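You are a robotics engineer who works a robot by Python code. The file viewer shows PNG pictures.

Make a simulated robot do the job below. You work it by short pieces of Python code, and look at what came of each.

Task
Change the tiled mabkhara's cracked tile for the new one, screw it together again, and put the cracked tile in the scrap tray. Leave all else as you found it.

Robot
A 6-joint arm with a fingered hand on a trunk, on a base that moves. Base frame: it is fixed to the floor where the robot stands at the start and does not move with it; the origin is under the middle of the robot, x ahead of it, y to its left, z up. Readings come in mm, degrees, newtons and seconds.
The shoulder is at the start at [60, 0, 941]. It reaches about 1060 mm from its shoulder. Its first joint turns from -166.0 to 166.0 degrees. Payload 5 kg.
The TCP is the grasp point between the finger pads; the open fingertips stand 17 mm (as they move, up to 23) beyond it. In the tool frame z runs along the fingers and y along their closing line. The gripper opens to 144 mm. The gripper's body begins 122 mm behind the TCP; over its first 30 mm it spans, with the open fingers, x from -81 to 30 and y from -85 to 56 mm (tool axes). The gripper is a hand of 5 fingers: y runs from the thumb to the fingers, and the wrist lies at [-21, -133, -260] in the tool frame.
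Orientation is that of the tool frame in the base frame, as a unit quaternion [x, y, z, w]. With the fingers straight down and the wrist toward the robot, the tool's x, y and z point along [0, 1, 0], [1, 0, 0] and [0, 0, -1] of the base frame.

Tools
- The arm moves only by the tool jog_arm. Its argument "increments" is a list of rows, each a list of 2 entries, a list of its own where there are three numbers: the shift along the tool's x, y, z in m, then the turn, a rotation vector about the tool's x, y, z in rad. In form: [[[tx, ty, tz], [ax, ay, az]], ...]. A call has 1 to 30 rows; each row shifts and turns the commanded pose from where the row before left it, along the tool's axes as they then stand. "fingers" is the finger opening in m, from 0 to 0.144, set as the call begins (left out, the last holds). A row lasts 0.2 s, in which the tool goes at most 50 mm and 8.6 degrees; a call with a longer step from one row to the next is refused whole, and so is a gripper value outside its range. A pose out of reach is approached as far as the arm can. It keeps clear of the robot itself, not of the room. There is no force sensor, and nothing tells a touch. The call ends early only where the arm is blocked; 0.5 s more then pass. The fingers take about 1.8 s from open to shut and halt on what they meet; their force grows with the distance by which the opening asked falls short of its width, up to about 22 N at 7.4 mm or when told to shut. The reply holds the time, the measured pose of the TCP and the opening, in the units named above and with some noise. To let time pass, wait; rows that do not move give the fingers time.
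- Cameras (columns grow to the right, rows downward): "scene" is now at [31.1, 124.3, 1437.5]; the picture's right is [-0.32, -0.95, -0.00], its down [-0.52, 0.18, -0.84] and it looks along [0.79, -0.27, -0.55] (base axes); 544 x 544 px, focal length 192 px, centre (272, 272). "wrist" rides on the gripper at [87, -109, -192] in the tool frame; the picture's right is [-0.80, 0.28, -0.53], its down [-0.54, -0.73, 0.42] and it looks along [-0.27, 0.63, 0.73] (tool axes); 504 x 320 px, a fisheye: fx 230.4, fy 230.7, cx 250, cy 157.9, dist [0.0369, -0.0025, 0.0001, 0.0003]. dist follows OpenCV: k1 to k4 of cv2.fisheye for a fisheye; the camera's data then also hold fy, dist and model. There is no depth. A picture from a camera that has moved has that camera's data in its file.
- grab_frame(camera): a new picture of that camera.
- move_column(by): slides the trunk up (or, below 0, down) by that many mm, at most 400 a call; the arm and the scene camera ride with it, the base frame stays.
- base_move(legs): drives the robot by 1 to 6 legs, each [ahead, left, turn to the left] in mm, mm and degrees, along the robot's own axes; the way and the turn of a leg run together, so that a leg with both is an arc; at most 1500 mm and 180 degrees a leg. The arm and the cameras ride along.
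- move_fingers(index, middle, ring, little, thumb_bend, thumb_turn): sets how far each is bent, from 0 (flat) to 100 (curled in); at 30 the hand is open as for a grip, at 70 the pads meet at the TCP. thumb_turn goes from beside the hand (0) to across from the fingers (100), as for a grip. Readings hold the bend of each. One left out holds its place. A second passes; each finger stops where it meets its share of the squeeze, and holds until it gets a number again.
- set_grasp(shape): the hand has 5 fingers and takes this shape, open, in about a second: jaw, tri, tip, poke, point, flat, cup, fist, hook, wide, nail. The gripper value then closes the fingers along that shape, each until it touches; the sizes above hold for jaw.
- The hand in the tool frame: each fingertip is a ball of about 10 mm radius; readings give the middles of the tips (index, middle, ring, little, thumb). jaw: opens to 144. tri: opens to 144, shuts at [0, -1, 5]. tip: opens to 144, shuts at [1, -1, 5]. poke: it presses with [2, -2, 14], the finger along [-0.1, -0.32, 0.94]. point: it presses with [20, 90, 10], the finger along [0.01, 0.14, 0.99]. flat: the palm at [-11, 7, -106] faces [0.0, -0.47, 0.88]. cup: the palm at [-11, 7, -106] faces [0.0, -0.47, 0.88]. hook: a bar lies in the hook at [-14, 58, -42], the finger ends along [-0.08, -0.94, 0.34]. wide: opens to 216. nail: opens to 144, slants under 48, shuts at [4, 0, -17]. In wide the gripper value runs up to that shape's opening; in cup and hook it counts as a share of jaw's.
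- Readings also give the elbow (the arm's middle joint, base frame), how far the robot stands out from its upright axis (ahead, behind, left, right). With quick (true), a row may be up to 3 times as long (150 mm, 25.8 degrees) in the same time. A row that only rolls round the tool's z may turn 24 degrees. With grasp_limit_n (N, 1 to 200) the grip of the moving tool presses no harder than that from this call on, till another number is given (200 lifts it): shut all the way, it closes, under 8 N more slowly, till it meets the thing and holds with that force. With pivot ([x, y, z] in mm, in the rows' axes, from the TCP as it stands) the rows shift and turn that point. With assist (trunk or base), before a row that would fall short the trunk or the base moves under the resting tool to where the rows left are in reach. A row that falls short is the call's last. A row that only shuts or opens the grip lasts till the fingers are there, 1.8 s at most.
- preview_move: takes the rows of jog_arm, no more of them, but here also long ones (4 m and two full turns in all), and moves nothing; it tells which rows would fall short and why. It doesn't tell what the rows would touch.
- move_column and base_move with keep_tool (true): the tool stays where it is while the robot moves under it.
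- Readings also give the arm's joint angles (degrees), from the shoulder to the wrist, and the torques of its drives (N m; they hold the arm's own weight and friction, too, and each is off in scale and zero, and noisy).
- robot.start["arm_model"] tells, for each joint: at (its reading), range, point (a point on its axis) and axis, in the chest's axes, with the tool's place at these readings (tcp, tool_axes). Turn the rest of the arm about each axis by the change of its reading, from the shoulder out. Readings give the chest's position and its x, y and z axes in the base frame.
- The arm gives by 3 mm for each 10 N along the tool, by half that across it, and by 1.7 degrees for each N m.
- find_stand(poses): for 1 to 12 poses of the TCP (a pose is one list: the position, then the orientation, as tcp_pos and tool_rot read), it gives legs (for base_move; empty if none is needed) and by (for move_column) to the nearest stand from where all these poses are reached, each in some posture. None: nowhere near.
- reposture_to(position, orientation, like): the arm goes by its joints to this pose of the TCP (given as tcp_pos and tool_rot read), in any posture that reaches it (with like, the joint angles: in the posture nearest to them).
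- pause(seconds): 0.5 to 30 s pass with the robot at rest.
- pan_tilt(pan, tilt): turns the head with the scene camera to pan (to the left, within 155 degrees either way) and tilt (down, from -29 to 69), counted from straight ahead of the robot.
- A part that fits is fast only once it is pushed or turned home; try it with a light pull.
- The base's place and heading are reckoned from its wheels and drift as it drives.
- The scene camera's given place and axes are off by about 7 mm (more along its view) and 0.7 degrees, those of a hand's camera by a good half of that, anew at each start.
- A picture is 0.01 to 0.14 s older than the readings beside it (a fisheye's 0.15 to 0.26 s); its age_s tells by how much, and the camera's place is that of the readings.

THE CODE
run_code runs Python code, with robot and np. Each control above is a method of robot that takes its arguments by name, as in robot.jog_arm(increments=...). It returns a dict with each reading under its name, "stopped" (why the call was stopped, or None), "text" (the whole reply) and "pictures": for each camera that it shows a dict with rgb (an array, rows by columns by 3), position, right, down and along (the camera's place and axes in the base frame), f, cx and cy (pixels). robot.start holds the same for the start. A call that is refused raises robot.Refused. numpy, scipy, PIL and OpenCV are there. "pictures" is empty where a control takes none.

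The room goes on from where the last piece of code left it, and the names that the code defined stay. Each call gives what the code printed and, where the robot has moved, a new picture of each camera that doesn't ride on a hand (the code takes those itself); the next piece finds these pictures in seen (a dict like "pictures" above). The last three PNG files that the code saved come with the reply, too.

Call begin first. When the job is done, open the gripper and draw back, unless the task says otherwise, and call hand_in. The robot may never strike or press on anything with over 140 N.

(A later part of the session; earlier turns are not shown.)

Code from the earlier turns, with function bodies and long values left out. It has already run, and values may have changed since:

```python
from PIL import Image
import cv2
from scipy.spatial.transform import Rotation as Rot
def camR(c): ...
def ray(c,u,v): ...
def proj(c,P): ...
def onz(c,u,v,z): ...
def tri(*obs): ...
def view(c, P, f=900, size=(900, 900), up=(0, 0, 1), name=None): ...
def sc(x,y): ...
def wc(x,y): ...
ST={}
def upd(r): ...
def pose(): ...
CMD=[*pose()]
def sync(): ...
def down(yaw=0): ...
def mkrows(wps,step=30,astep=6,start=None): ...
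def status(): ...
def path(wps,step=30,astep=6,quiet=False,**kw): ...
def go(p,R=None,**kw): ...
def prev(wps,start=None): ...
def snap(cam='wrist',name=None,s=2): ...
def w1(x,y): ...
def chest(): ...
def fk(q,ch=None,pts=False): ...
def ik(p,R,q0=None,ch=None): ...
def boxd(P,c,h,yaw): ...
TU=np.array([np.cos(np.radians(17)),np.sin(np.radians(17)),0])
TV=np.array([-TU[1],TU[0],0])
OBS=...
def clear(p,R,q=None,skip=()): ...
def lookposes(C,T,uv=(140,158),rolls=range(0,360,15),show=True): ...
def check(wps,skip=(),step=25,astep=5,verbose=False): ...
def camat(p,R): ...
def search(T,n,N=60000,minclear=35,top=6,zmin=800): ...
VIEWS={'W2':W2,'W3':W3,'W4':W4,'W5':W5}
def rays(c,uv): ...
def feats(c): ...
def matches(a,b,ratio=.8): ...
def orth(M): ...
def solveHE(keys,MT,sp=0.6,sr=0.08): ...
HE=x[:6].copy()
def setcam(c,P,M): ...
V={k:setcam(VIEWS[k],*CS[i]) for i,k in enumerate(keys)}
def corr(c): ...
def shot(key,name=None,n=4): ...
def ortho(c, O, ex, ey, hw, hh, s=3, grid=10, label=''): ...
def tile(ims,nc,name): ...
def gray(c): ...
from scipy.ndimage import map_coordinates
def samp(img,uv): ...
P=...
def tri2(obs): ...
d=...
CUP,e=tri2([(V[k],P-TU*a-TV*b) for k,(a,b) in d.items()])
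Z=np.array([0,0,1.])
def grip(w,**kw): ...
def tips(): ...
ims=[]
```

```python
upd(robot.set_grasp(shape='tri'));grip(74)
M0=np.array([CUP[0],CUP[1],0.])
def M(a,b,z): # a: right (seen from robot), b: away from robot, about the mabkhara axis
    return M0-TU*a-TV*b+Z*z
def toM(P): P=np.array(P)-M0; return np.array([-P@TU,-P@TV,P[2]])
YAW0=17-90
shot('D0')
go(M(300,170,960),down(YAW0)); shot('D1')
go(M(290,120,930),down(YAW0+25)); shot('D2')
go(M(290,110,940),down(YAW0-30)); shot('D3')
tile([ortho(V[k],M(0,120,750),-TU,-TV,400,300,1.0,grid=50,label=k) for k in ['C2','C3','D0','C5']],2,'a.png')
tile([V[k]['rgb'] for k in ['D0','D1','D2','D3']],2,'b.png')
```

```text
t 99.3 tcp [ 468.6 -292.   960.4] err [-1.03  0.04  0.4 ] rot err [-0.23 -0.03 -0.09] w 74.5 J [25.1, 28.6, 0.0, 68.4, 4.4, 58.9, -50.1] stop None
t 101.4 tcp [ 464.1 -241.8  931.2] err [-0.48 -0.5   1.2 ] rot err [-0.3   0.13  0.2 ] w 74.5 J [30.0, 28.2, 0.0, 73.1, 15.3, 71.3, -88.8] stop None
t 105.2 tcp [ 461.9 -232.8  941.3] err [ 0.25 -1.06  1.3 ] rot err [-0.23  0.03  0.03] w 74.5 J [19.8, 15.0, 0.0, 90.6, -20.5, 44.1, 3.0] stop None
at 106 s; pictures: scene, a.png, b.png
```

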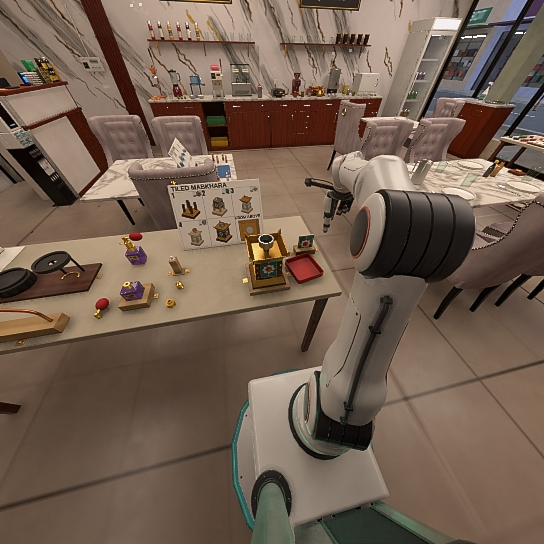

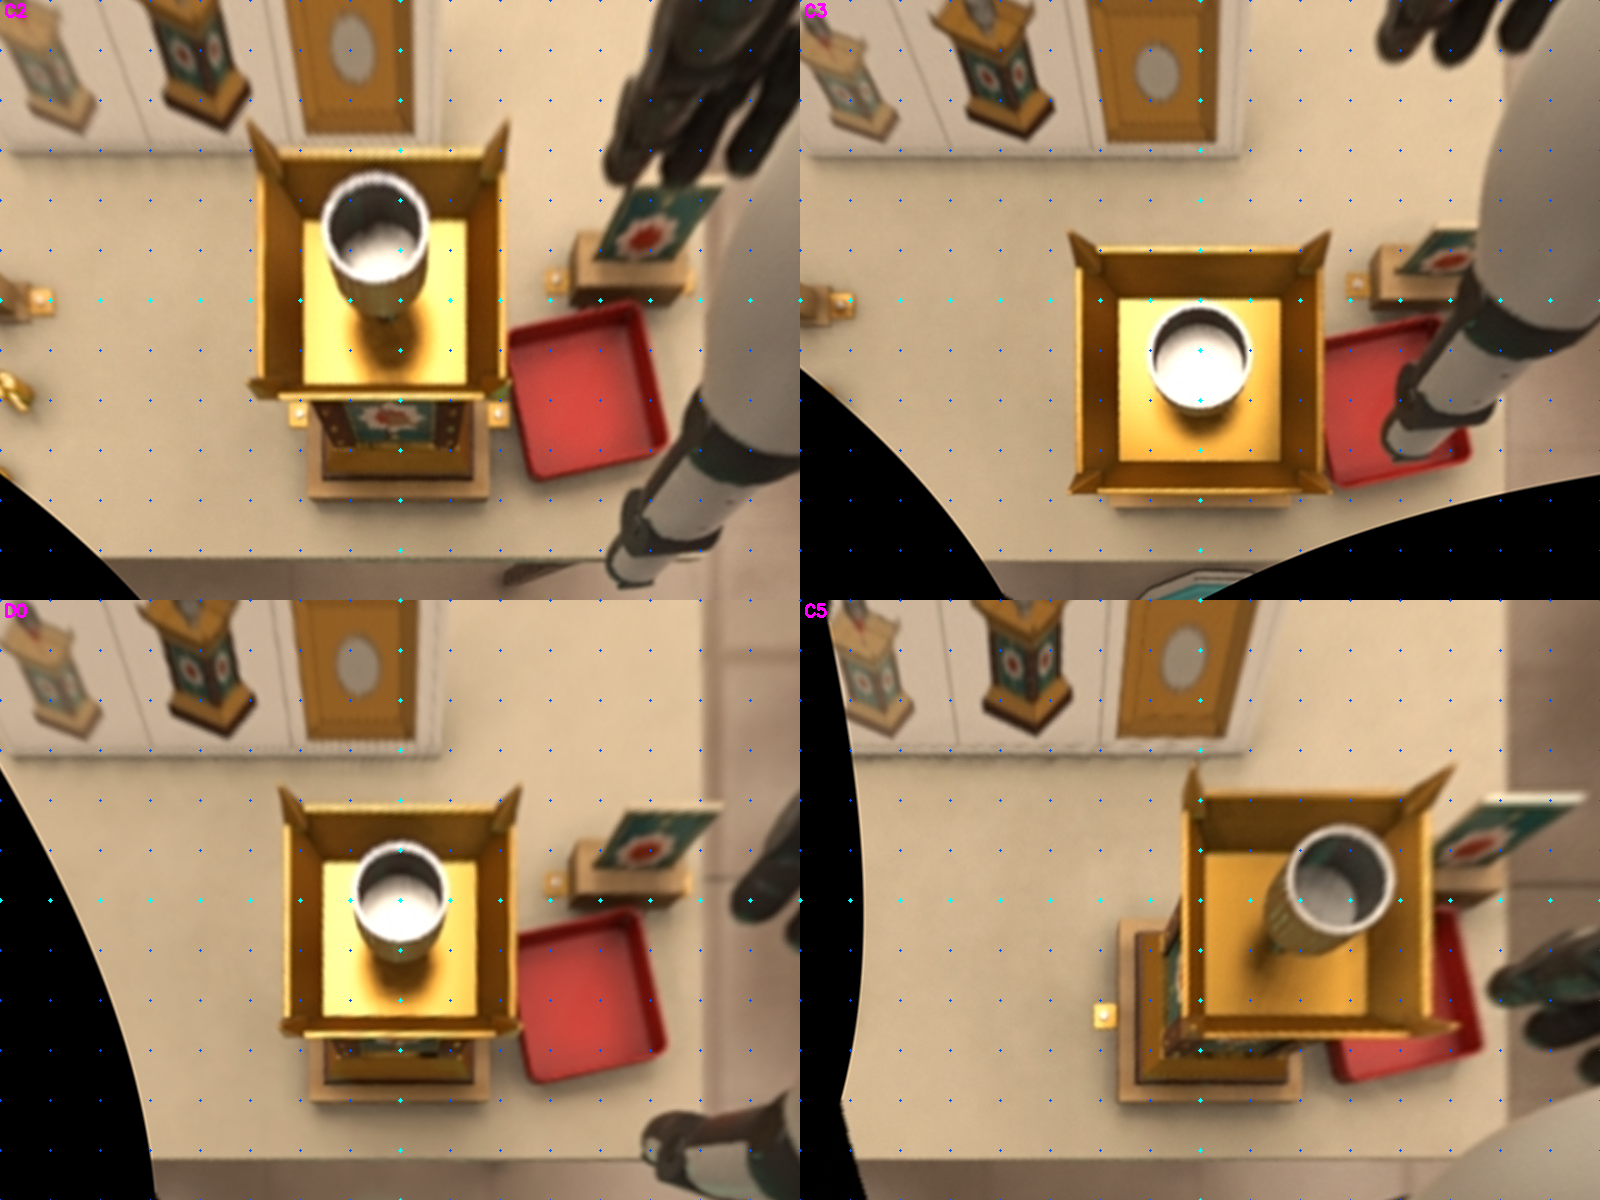

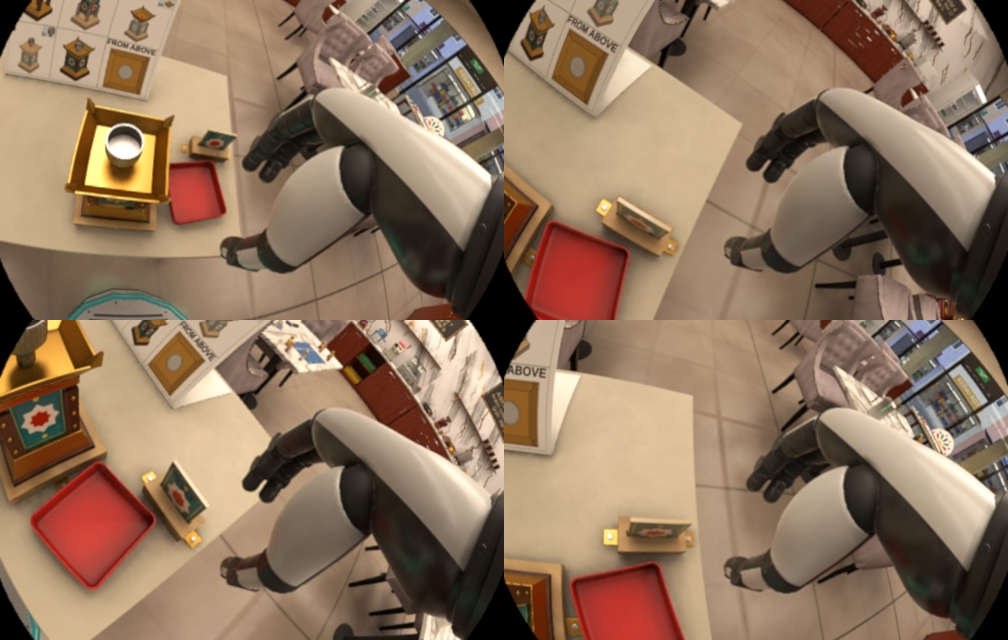

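```python
tile([ortho(V[k],M(215,135,855),-TU,-TV,60,50,5,grid=10,label=k) for k in ['D1','D2','D3','C5']],2,'a.png')
tile([ortho(V[k],M(215,135,810),-TU,Z,70,70,4,grid=10,label=k) for k in ['D2','C2','D0','C5']],2,'b.png')
tile([ortho(V[k],M(200,100,750),-TU,-TV,130,90,2.5,grid=10,label=k) for k in ['D1','D2','D3','C2']],2,'c.png')
```

```text
at 106 s; pictures: a.png, b.png, c.png
```

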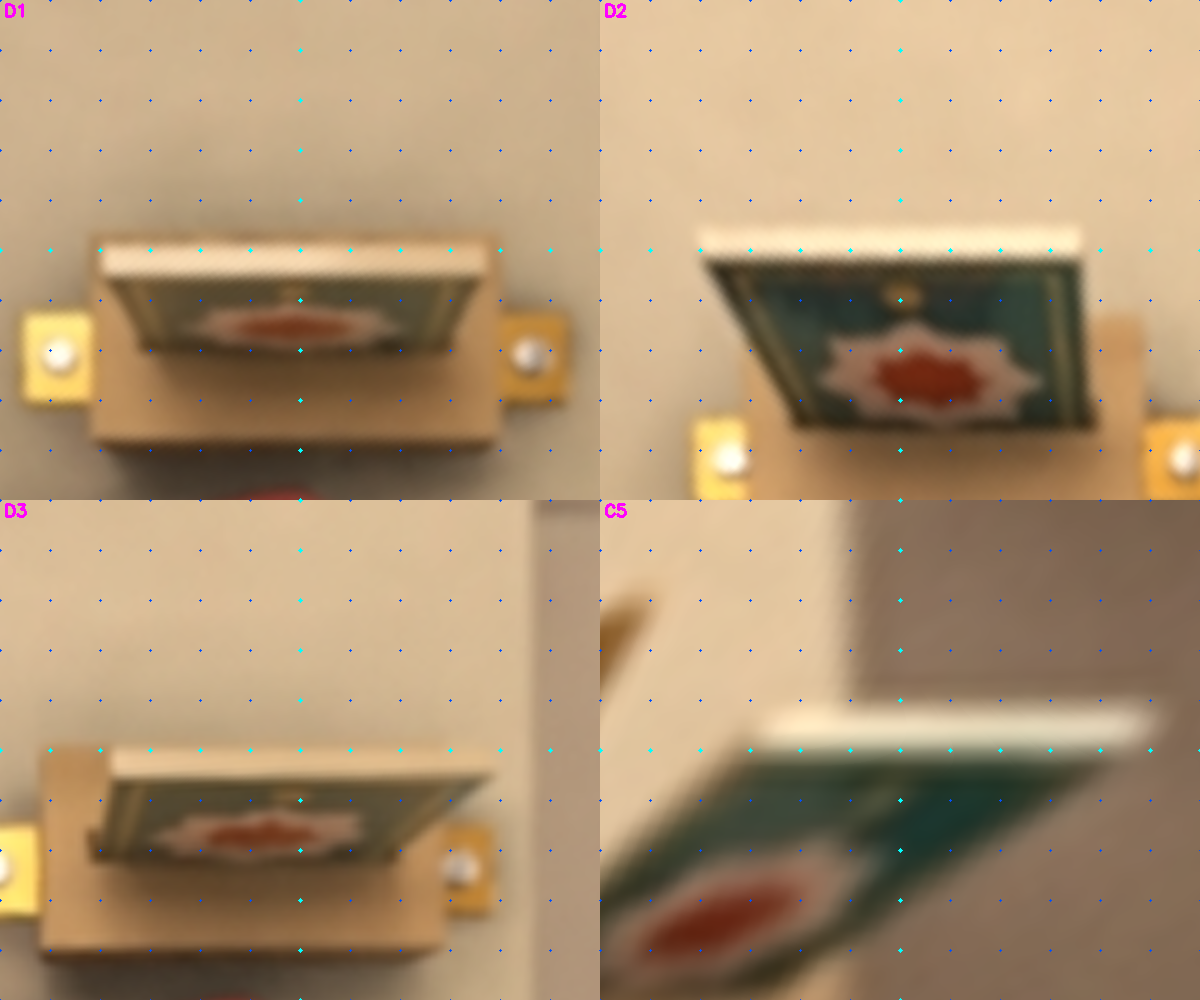

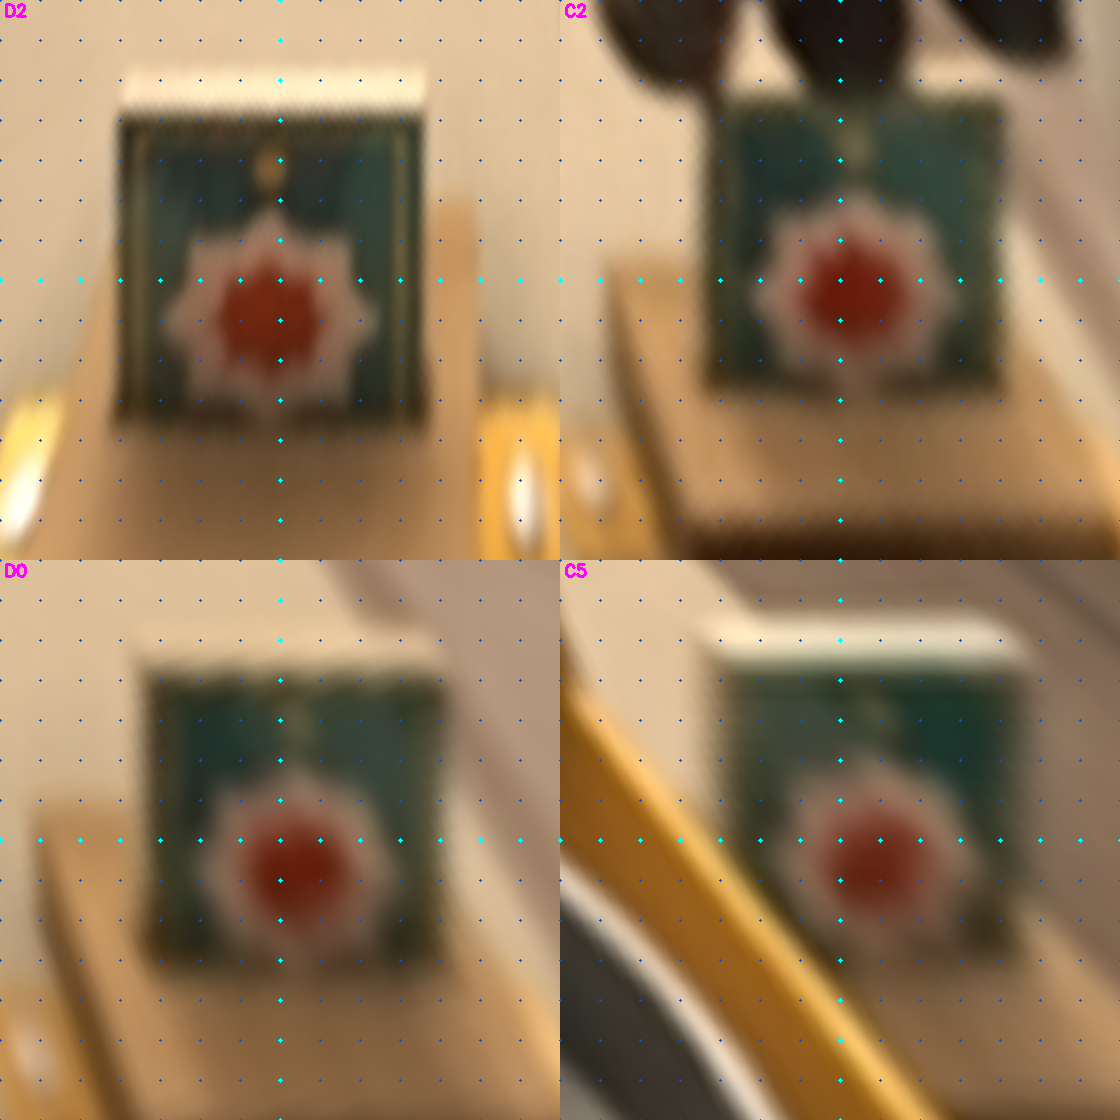

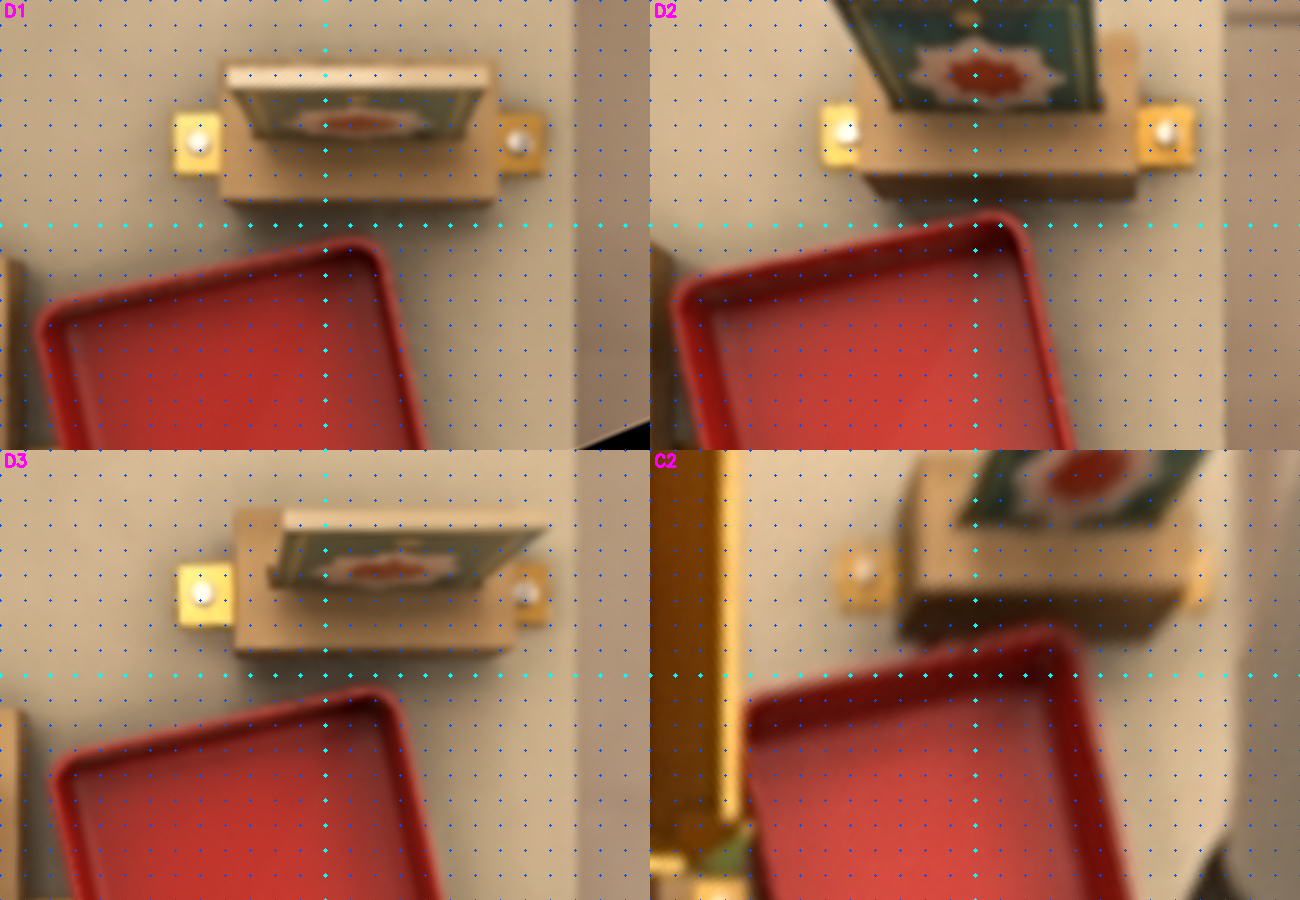

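```python
q=np.array(ST['joint angles'])
for sgn in (1,-1):
    q=ik(M(0,0,968),down(YAW0))[0]
    for d in range(0,131,15):
        q,e=ik(M(0,0,968),down(YAW0+sgn*d),q);print(sgn*d,q.round(),round(e,1))
go(M(290,110,1040),down(YAW0-30),quiet=True)
go(M(0,0,1030),down(YAW0-75))
prev([(M(0,0,968),down(YAW0-75)),(M(0,0,968),down(YAW0)),(M(0,0,968),down(YAW0+75))])
go(M(0,0,998),step=15)
c=shot('E0')
def zoom(c,P,f=900,size=(600,600),marks=(),up=None):
    v=view(c,P,f,size,up=(0,0,1) if up is None else up); img=v['rgb'].copy()
    for m in marks:
        m=np.atleast_2d(m); uv=proj(v,m)
        if len(m)==1: cv2.drawMarker(img,tuple(np.round(uv[0]).astype(int)),(0,255,0),cv2.MARKER_CROSS,10,1)
        else: cv2.polylines(img,[np.round(uv*16).astype(np.int32)],False,(0,255,0),1,cv2.LINE_AA,4)
    return img
def circ(C,r,n=Z):
    t=np.linspace(0,2*np.pi,49);a=np.cross(n,[1,.1,0]);a/=np.linalg.norm(a);b=np.cross(n,a)
    return np.array(C)+r*(np.cos(t)[:,None]*a+np.sin(t)[:,None]*b)
def tipw(c=None):
    p,R=pose();return R.apply(np.array(ST['fingertips']))+p
Image.fromarray(zoom(c,M(0,0,975),1200,(900,900),[circ(CUP,27),*tipw()[[0,1,4]]])).save('a.png')
```

```text
0 [ -5. -10.   0. 115. -16.  44.  -5.] 0.0
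15 [ -0.  -8.   0. 113.   3.  46. -36.] 0.0
30 [  4.  -5.   0. 110.  14.  55. -64.] 0.0
45 [  7.  -1.   0. 106.  17.  66. -86.] 0.0
60 [   8.    5.    0.  100.   16.   78. -104.] 0.0
75 [   8.   10.    0.   93.   11.   91. -121.] 0.0
90 [   8.   16.    0.   85.    4.  104. -137.] 0.0
105 [   6.   21.    0.   78.   -5.  117. -153.] 0.0
120 [   4.   26.    0.   71.  -17.  131. -171.] 0.0
0 [ -5. -10.   0. 115. -16.  44.  -5.] 0.0
-15 [-11.  -9.   0. 114. -35.  50.  23.] 0.0
-30 [-15.  -7.   0. 112. -49.  60.  43.] 0.0
-45 [-19.  -3.   0. 108. -58.  73.  57.] 0.0
-60 [-21.   2.   0. 102. -63.  86.  66.] 0.0
-75 [-22.   7.   0.  96. -68.  99.  72.] 0.0
-90 [-21.  13.   0.  89. -71. 112.  77.] 0.0
-105 [-20.  19.   0.  82. -75. 126.  80.] 0.0
-120 [-18.  24.   0.  74. -79. 140.  81.] 0.0
t 110.2 tcp [ 707.8  -39.5 1030.1] err [0.98 2.26 0.1 ] rot err [-0.01 -0.26 -0.05] w 74.5 J [-21.5, 6.5, 0.0, 88.4, -71.2, 108.3, 62.9] stop None
every row is in reach
fingertips at the last pose, as now bent (base frame): [[754.0, -28.0, 963.0], [755.0, -52.0, 963.0], [698.0, -77.0, 1047.0], [697.0, -93.0, 1057.0], [658.0, -44.0, 964.0]]
t 111.3 tcp [707.3 -39.7 997. ] err [ 0.48  2.06 -1.  ] rot err [ 0.09 -0.31 -0.05] w 74.5 J [-21.5, 6.8, 0.0, 92.7, -69.0, 103.4, 67.8] stop None
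at 112 s; pictures: scene, a.png
```

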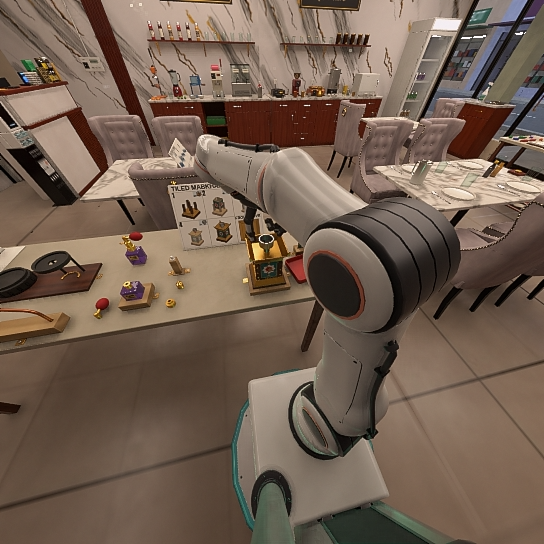

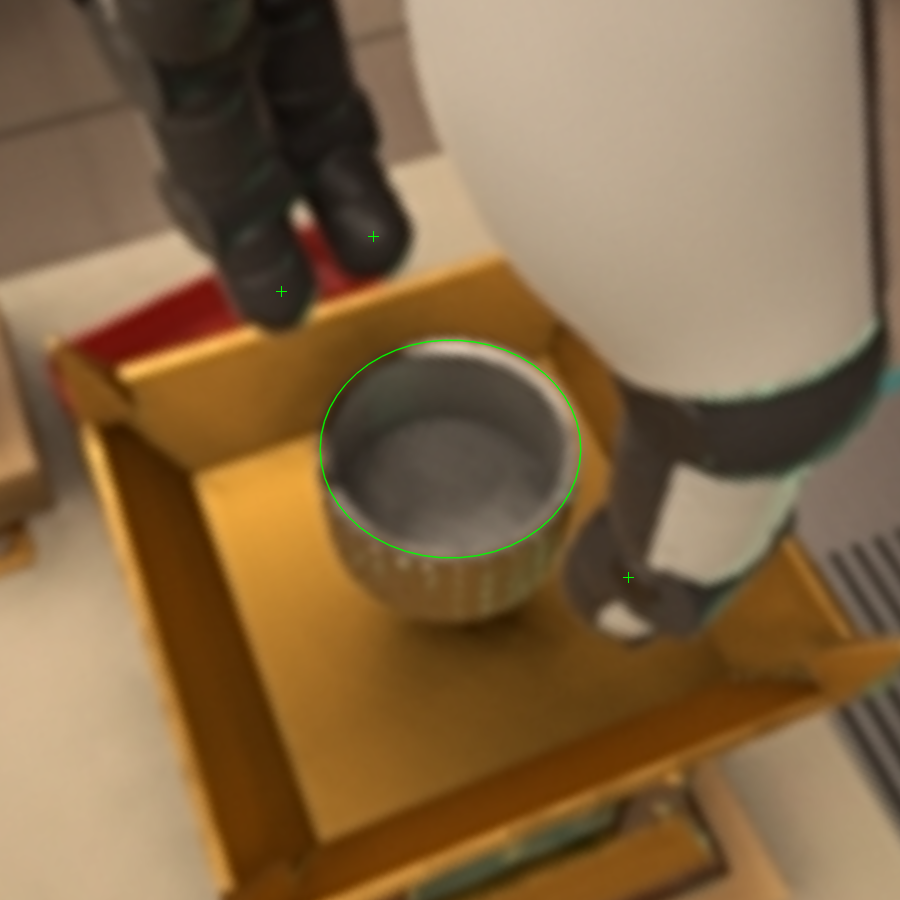

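```python
def meas(n=4):
    ps=[];Rs=[];ft=[];w=[]
    for _ in range(n):
        upd(robot.pause(seconds=.5));p,R=pose();ps.append(p);Rs.append(R.as_quat());ft.append(ST['fingertips']);w.append(ST['width'])
    ST['ft']=np.mean(ft,0);ST['w']=np.mean(w)
    return np.mean(ps,0),Rot.from_quat(Rs).mean()
def settle(n=5,it=1):
    # free air only: make the measured pose equal CMD
    tgt=(CMD[0].copy(),CMD[1])
    for _ in range(it):
        p,R=meas(n);CMD[0],CMD[1]=p,R
        path([tgt],quiet=True)
    p,R=meas(n);print('settled err',p-tgt[0],np.degrees((R*tgt[1].inv()).as_rotvec()))
def rep(n=4):
    p,R=meas(n);e=p-CMD[0]
    print('M',toM(p),'err(a,b,z)',np.array([-e@TU,-e@TV,e[2]]),'rot',np.degrees((R*CMD[1].inv()).as_rotvec()),'w',round(ST['w'],1),'tips',ST['ft'][[0,1,4]].round(1).tolist(),'tq',ST['joint torques'])
    return p,R
settle()
go(M(0,0,968),step=10,quiet=True);rep()
grip(0,grasp_limit_n=200);rep()
c=shot('E1')
Image.fromarray(zoom(c,M(0,0,955),1000,(900,900),[circ(CUP,27),*tipw()[[0,1,4]]])).save('a.png')
```

```text
settled err [ 1.   -0.56  1.4 ] [-0.1   0.06 -0.15]
M [  0.09   1.93 968.1 ] err(a,b,z) [0.09 1.93 0.1 ] rot [-0.1   0.06 -0.15] w 74.5 tips [[11.9, 46.8, 6.0], [-12.4, 47.4, 5.4], [-0.2, -49.0, 4.0]] tq [-1.35, -22.1, 1.9, -15.72, -2.24, -0.72, 0.08]
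M [ -0.27   1.8  967.8 ] err(a,b,z) [-0.27  1.8  -0.2 ] rot [-0.1   0.06 -0.15] w 42.9 tips [[12.0, 29.8, 5.5], [-11.4, 30.5, 5.2], [0.4, -36.1, 3.7]] tq [-0.45, -22.5, 1.88, -16.25, -2.74, -0.93, 0.13]
at 125 s; pictures: scene, a.png
```

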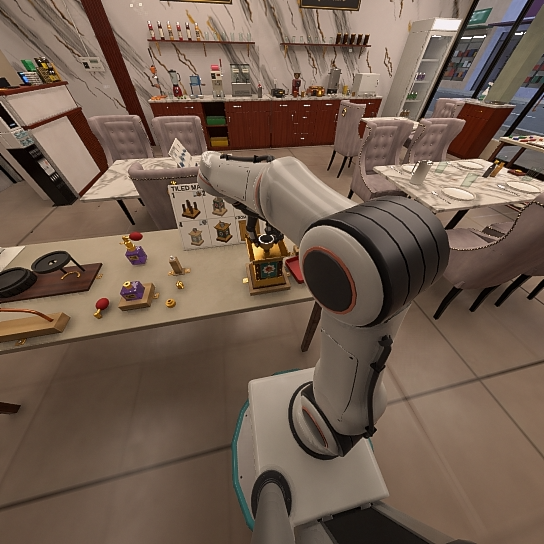

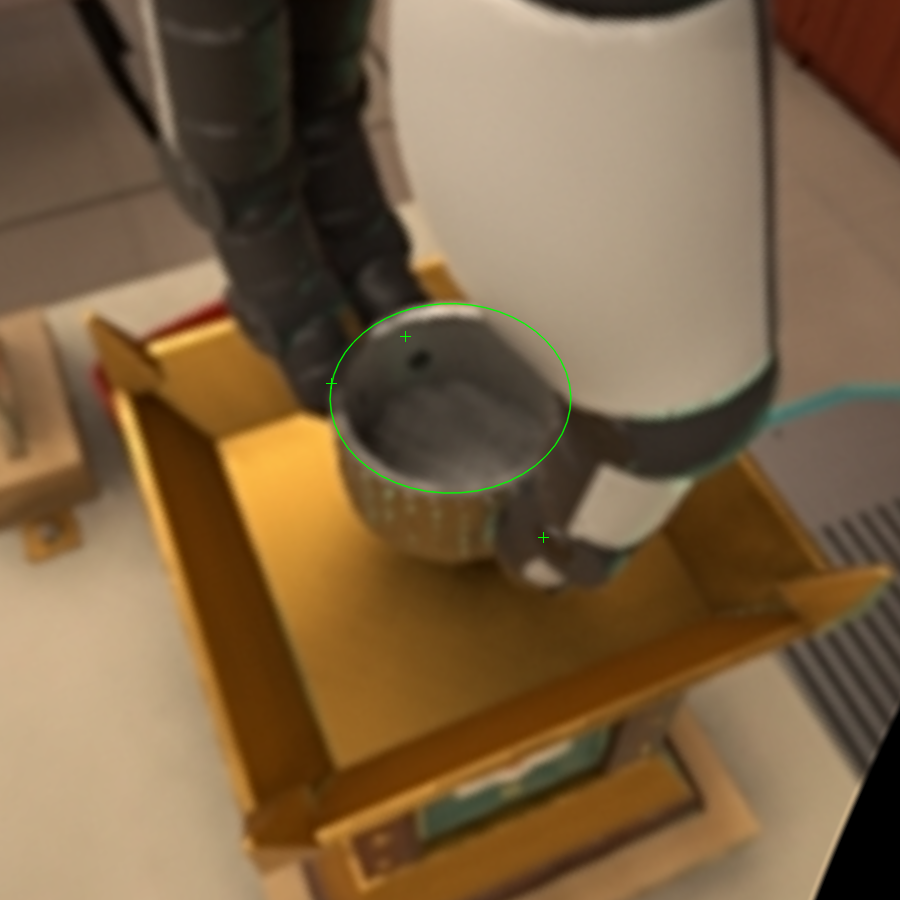

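```python
def square(h,z,a0=0,b0=0): return np.array([M(a0+h*i,b0+h*j,z) for i,j in[(1,1),(1,-1),(-1,-1),(-1,1),(1,1)]])
def cupview(c,f=1000,sz=600,z=978):
    return zoom(c,M(0,0,950),f,(sz,sz),[circ(M(0,0,z),27),square(72,945),square(51,922)])
ims=[cupview(V['E1'],700)]
for d in (-65,-35):
    go(M(0,-0.7,968),down(YAW0+d),astep=3,quiet=True);rep(2)
    ims.append(cupview(shot('E2'),700))
tile(ims,3,'a.png')
```

```text
M [ -0.4    1.53 968.1 ] err(a,b,z) [-0.4   2.23  0.1 ] rot [-0.16  0.2  -0.05] w 42.6 tips [[12.0, 29.8, 5.5], [-11.4, 30.5, 5.2], [1.4, -35.8, 4.1]] tq [0.02, -23.39, 1.9, -17.45, -3.23, -0.72, 0.04]
M [ -1.11   1.95 967.9 ] err(a,b,z) [-1.11  2.65 -0.1 ] rot [-0.1   0.13  0.17] w 41.4 tips [[12.0, 29.8, 5.5], [-12.8, 30.3, 5.7], [0.0, -36.1, 4.1]] tq [1.15, -20.65, 1.97, -18.85, -2.98, -1.17, -0.16]
at 132 s; pictures: scene, a.png
```

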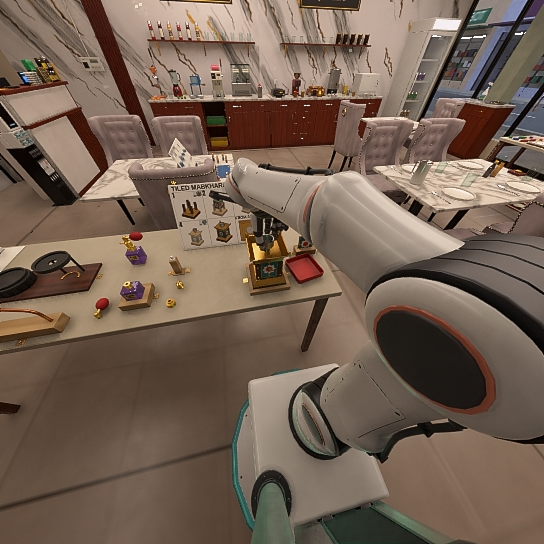

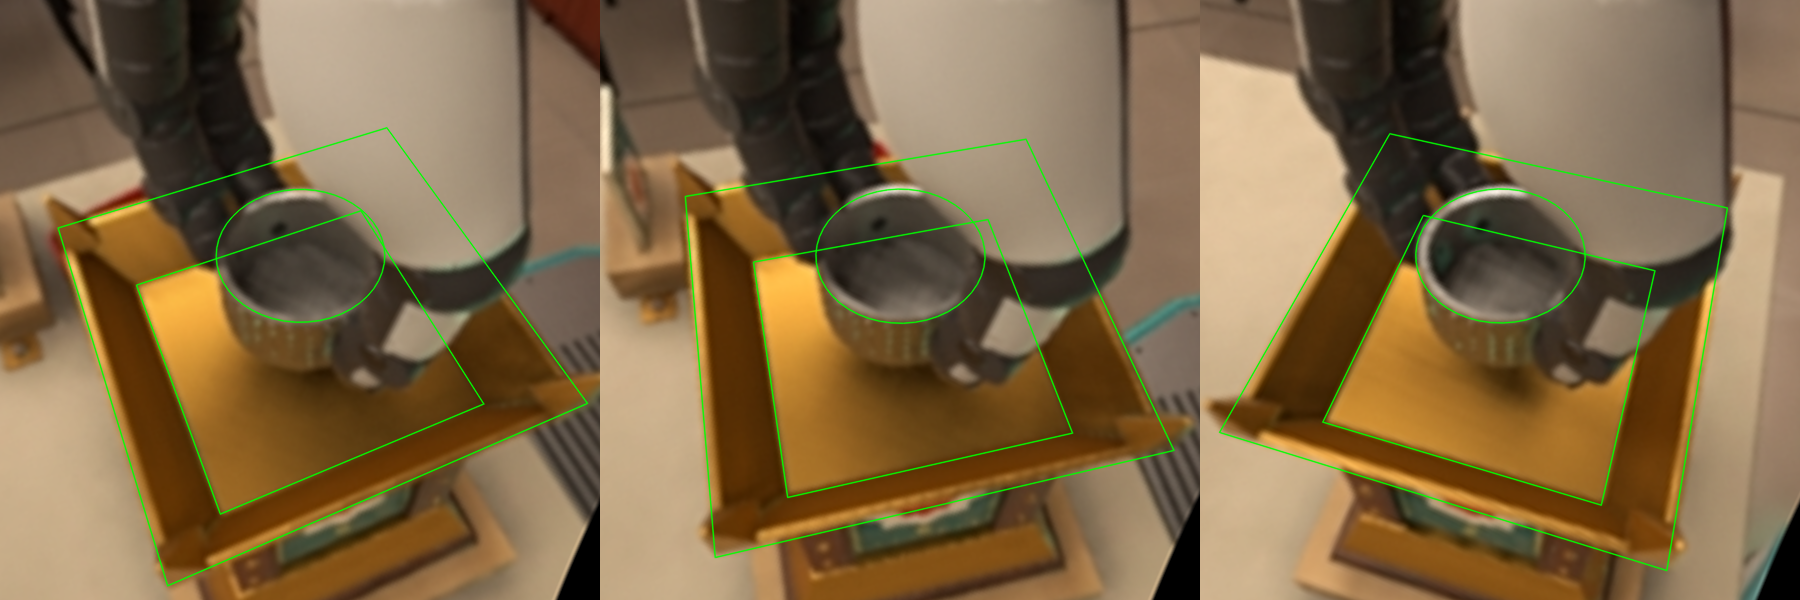

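```python
ims=[]
go(M(0,-1.5,968.3),down(YAW0+20),astep=4,quiet=True);rep(2)
ims.append(cupview(shot('E2'),700))
go(M(0,-1.5,968.8),down(YAW0+75),astep=4,quiet=True);rep(2)
ims.append(cupview(shot('E2'),700))
grip(72);rep(3)
ims.append(cupview(shot('E3'),700))
tile(ims,3,'a.png')
```

```text
M [  0.01   0.67 968.5 ] err(a,b,z) [0.01 2.17 0.2 ] rot [-0.15  0.07  0.09] w 41.7 tips [[12.7, 30.0, 6.7], [-11.3, 31.0, 5.5], [-0.3, -35.1, 4.2]] tq [1.8, -19.29, 1.83, -19.51, -0.13, -2.28, -0.24]
M [  0.29  -0.15 970.  ] err(a,b,z) [0.29 1.35 1.2 ] rot [-0.16 -0.16 -0.06] w 41.8 tips [[12.7, 30.0, 6.7], [-11.3, 31.0, 5.5], [1.2, -34.8, 4.2]] tq [0.99, -24.85, 1.9, -18.23, 1.94, 0.1, -0.13]
M [  0.39   0.52 970.2 ] err(a,b,z) [0.39 2.02 1.4 ] rot [-0.24 -0.09 -0.06] w 72.7 tips [[11.6, 45.9, 4.5], [-12.1, 45.5, 4.6], [0.3, -48.3, 4.1]] tq [-1.39, -23.36, 1.85, -16.08, 2.41, 1.01, 0.08]
at 146 s; pictures: scene, a.png
```

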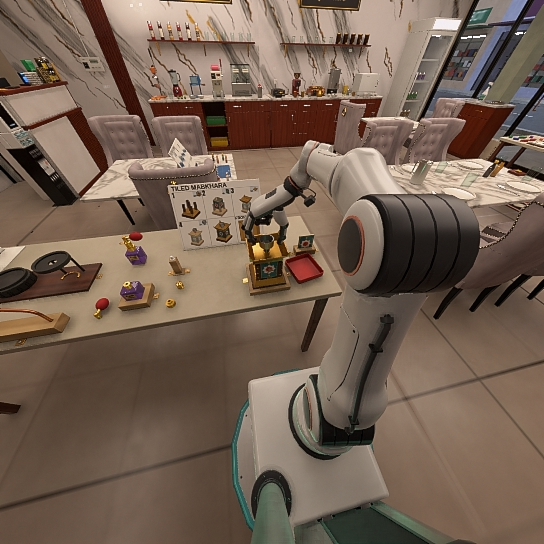

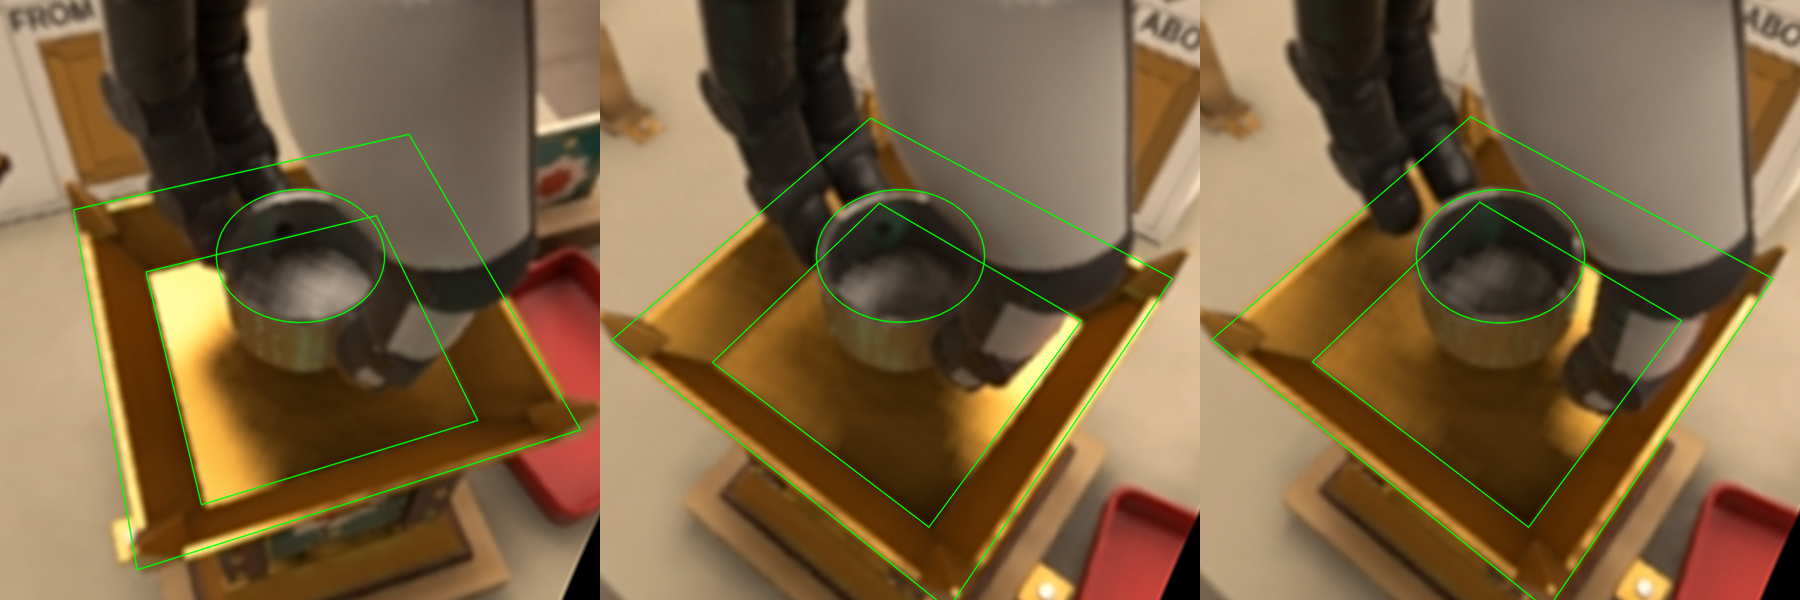

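```python
def relz(cA,cB,pts):
    # how far (mm) each world point sank relative to the camera between A and B
    uv=proj(cA,pts).astype(np.float32);J=proj(cA,np.array(pts)-Z)-uv
    ga=cv2.cvtColor(cA['rgb'],cv2.COLOR_RGB2GRAY);gb=cv2.cvtColor(cB['rgb'],cv2.COLOR_RGB2GRAY)
    n,st,_=cv2.calcOpticalFlowPyrLK(ga,gb,uv.reshape(-1,1,2),None,winSize=(13,13),maxLevel=1)
    return ((n[:,0]-uv)*J).sum(1)/(J**2).sum(1)
TURN=150
def pulltest(dz=3):
    p0=CMD[0].copy();a=shot('pa');pa,_=rep(3)
    go(p0+Z*dz,quiet=True);b=shot('pb');pb,_=rep(3)
    print('tcp rise',round(pb[2]-pa[2],2),'crown sank',relz(a,b,[M(-51,51,922),M(-75,75,955),M(-75,-75,955),M(75,75,955)]),'fingers',relz(a,b,tipw()[[0,1,4]]))
    return a,b
zc=969
go(M(0,-1.8,zc),down(YAW0),astep=8,quiet=True);go(M(0,-1.8,zc),down(YAW0-75),astep=8,quiet=True)
grip(0);rep(2)
path([(M(0,-1.8,zc+.5),down(YAW0)),(M(0,-1.8,zc+1),down(YAW0+75))],astep=5,quiet=True);TURN+=150
a,b=pulltest()
tile([cupview(a,700),cupview(b,700)],2,'a.png')
```

```text
M [  0.34  -0.16 968.25] err(a,b,z) [ 0.34  1.64 -0.75] rot [-0.17  0.16 -0.15] w 43.0 tips [[12.5, 30.8, 5.8], [-13.4, 30.1, 5.3], [0.1, -35.7, 3.6]] tq [-1.84, -21.6, 1.92, -15.7, -2.01, -0.36, 0.02]
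M [  0.27  -0.77 968.97] err(a,b,z) [ 0.27  1.03 -1.03] rot [-0.03  0.03  0.21] w 41.9 tips [[12.4, 31.2, 6.4], [-12.7, 30.1, 6.4], [0.6, -34.3, 4.1]] tq [0.24, -23.61, 1.88, -16.19, 1.56, 0.66, 0.04]
M [  0.3   -0.78 969.3 ] err(a,b,z) [ 0.3   1.02 -3.7 ] rot [-0.    0.16  0.27] w 41.7 tips [[12.4, 31.4, 6.7], [-11.6, 30.6, 6.4], [0.2, -34.4, 4.2]] tq [0.22, -25.76, 1.78, -17.85, 2.07, 0.97, 0.09]
tcp rise 0.33 crown sank [0.54 0.16 0.37 0.65] fingers [-0.06  0.36  0.24]
at 165 s; pictures: scene, a.png
```

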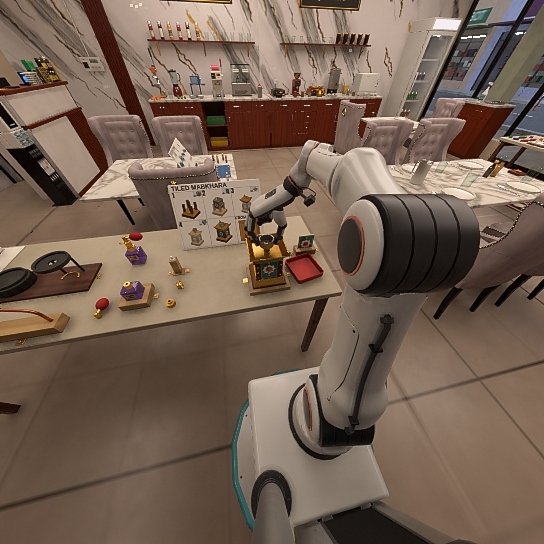

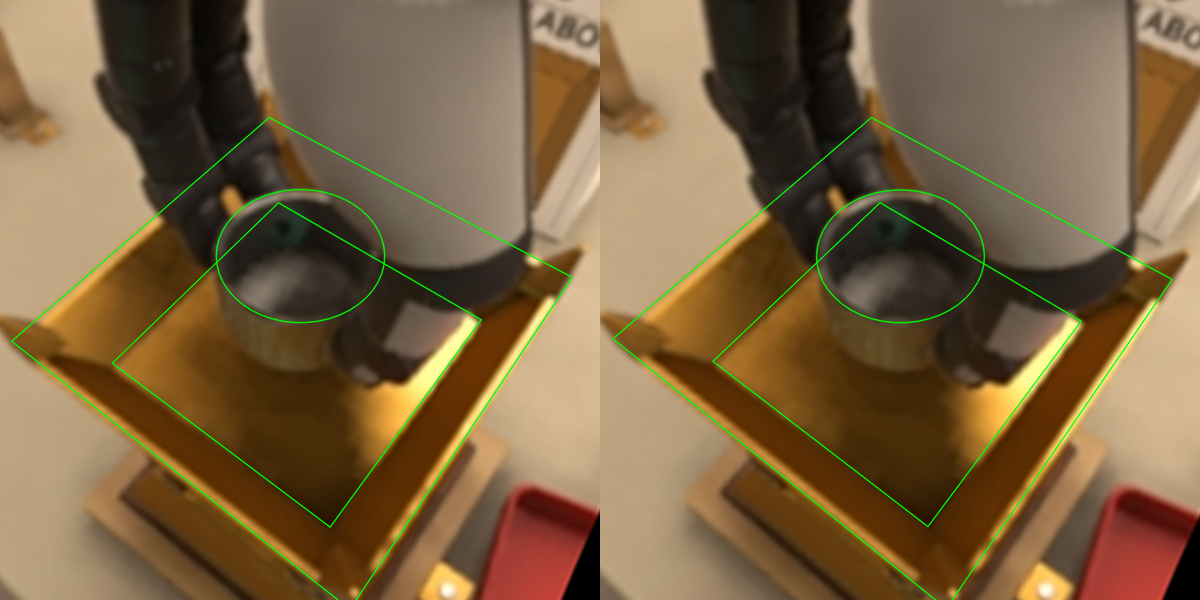

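```python
def pulltest(dz=3):
    p0=CMD[0].copy();a=shot('pa');pa,_=meas(3)
    go(p0+Z*dz,quiet=True);b=shot('pb');pb,_=meas(3)
    s=relz(a,b,[M(-51,51,922),M(-75,75,955),M(-75,-75,955),M(75,75,955)])
    print('TURN',TURN,'at',toM(pa),'cmd z',round(p0[2],1),'tcp rise',round(pb[2]-pa[2],2),'crown sank',s)
    return np.median(s),pa,a,b
def unstroke():
    global TURN,zc
    go(M(0,-1.5,zc+1),quiet=True);grip(72)
    path([(M(0,-1.5,zc),down(YAW0)),(M(0,-1.5,zc),down(YAW0-75))],astep=8,quiet=True)
    grip(0);p,_=meas(3);print('start z',round(p[2],2))
    path([(M(0,-1.5,zc+.5),down(YAW0)),(M(0,-1.5,zc+1),down(YAW0+75))],astep=5,quiet=True);TURN+=150
    return pulltest()
for i in range(3):
    s,pa,a,b=unstroke()
    if s>1.5: print('free?');break
    zc+=0.8
tile([cupview(a,700),cupview(b,700)],2,'a.png')
```

```text
start z 967.8
TURN 450 at [  1.54   0.17 968.5 ] cmd z 970.0 tcp rise 0.3 crown sank [ 0.44  0.69 -0.1   0.26]
start z 968.1
TURN 600 at [  0.51   0.93 968.4 ] cmd z 970.8 tcp rise 0.2 crown sank [ 0.32 -0.48  0.1   0.19]
start z 966.5
TURN 750 at [ -0.26   0.12 968.6 ] cmd z 971.6 tcp rise 0.2 crown sank [ 0.54 -0.24  0.38  0.33]
at 227 s; pictures: scene, a.png
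```

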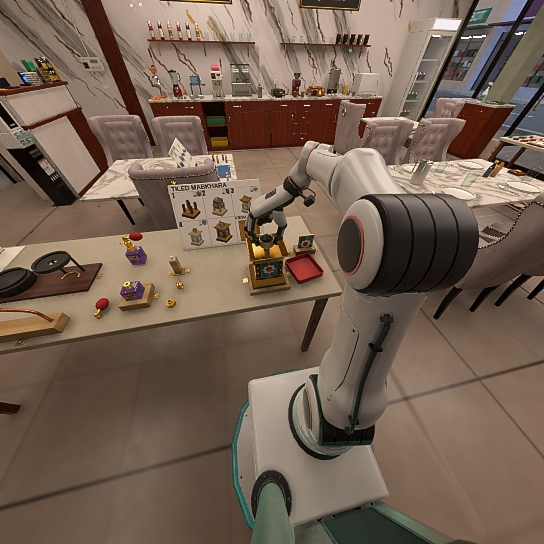

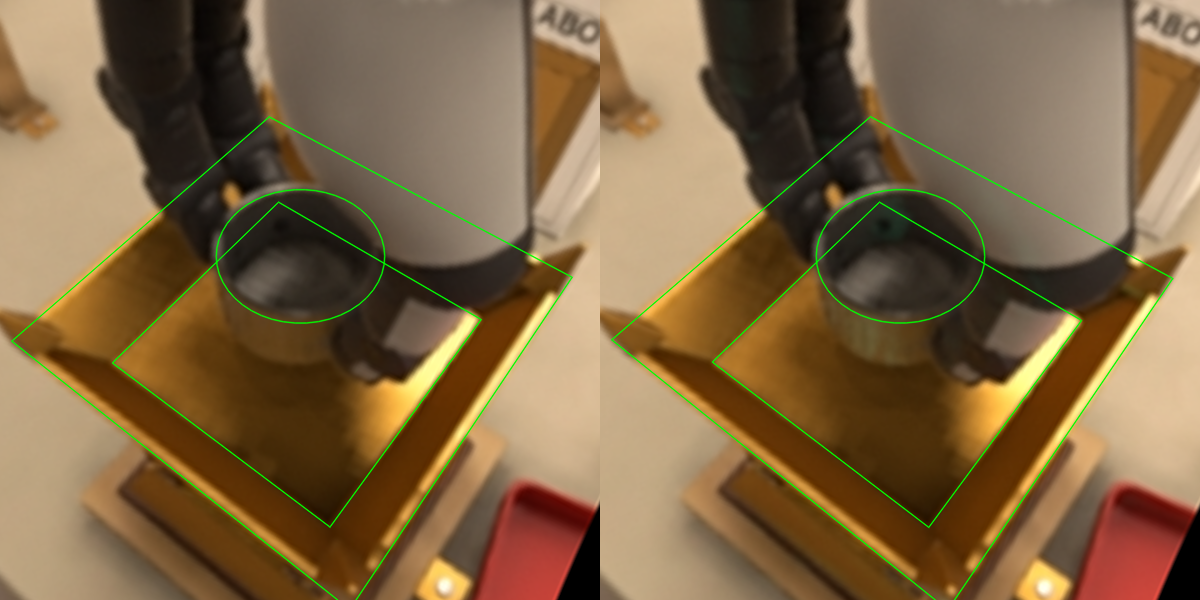

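```python
rep(3)
go(M(0,-1.5,zc+1),quiet=True);rep(3);grip(72);rep(4)
c=shot('E4')
go(M(0,-1.5,zc),down(YAW0),astep=8,quiet=True);rep(4)
c2=shot('E5')
tile([cupview(c,1100,z=982),cupview(c2,1100,z=982)],2,'a.png')
```

```text
M [ -0.13   0.19 968.8 ] err(a,b,z) [-0.13  1.69 -5.8 ] rot [ 0.08  0.03 -0.  ] w 43.1 tips [[11.7, 30.8, 6.0], [-12.8, 29.7, 4.8], [0.1, -34.8, 4.2]] tq [0.09, -25.46, 1.98, -18.8, 2.6, 0.2, -0.09]
M [ -0.1    0.28 968.9 ] err(a,b,z) [-0.1   1.78 -3.5 ] rot [ 0.06 -0.16 -0.22] w 42.3 tips [[12.7, 30.9, 6.4], [-12.0, 31.6, 5.7], [0.1, -34.8, 4.2]] tq [-0.34, -24.64, 1.91, -18.11, 2.24, 0.8, 0.06]
M [  1.49   0.03 969.9 ] err(a,b,z) [ 1.49  1.53 -2.5 ] rot [ 0.16  0.   -0.06] w 71.9 tips [[12.9, 46.2, 5.6], [-12.5, 46.6, 4.5], [-0.6, -48.3, 4.5]] tq [-1.2, -23.45, 1.93, -16.07, 2.4, 1.0, 0.08]
M [  0.77  -2.07 967.8 ] err(a,b,z) [ 0.77 -0.57 -3.6 ] rot [-0.03  0.23  0.02] w 71.9 tips [[12.9, 46.2, 5.6], [-12.5, 46.6, 4.5], [-0.6, -48.3, 4.5]] tq [-1.29, -16.72, 1.98, -18.14, -0.02, -2.06, 0.07]
at 240 s; pictures: scene, a.png
```

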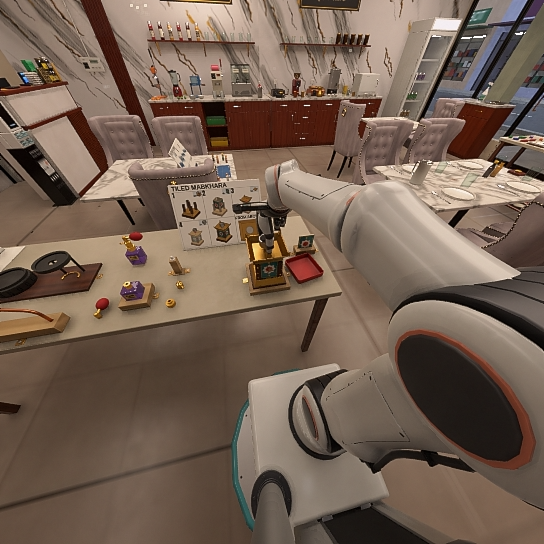

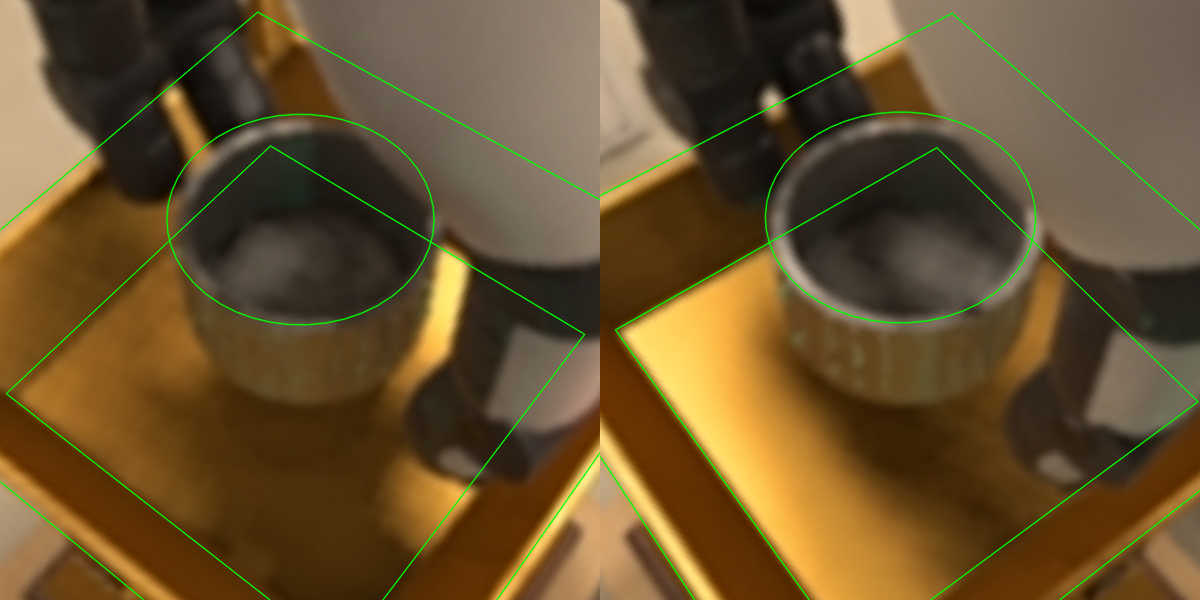

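```python
def rezero(n=4):
    p,R=meas(n);CMD[0]=p
def unstroke(first=False):
    global TURN
    zc=968+TURN/360*1.5
    if not first:
        go(CMD[0]-Z*2,quiet=True);grip(72)
        go(M(0,0,zc),down(YAW0),astep=8,quiet=True)
    go(CMD[0],down(YAW0-80),astep=8,quiet=True)
    rezero();go(M(0,0,zc),quiet=True)
    grip(0);p,_=meas(3);print('start',toM(p))
    path([(M(0,0,zc+.5),down(YAW0)),(M(0,0,zc+1),down(YAW0+80))],astep=5,quiet=True);TURN+=160
    return pulltest()
for i in range(4):
    s,pa,a,b=unstroke(i==0)
    if s>1.2: print('free?');break
tile([cupview(a,700),cupview(b,700)],2,'a.png')
```

```text
start [  0.14   1.43 969.8 ]
TURN 910 at [ -0.21  -1.67 971.7 ] cmd z 972.1 tcp rise 1.1 crown sank [ 0.15  1.5  -0.09  0.56]
start [  0.18  -0.15 971.7 ]
TURN 1070 at [  0.78   0.78 972.17] cmd z 972.8 tcp rise 0.43 crown sank [0.03 0.38 1.15 0.55]
start [  0.69  -0.1  972.73]
TURN 1230 at [ -0.56   0.39 973.3 ] cmd z 973.5 tcp rise 0.3 crown sank [-0.01  0.6  -0.32  0.  ]
start [  0.66   0.05 972.3 ]
TURN 1390 at [ -0.48   0.09 971.9 ] cmd z 974.1 tcp rise 0.23 crown sank [ 0.5  -0.04  0.79  0.81]
at 334 s; pictures: scene, a.png
```

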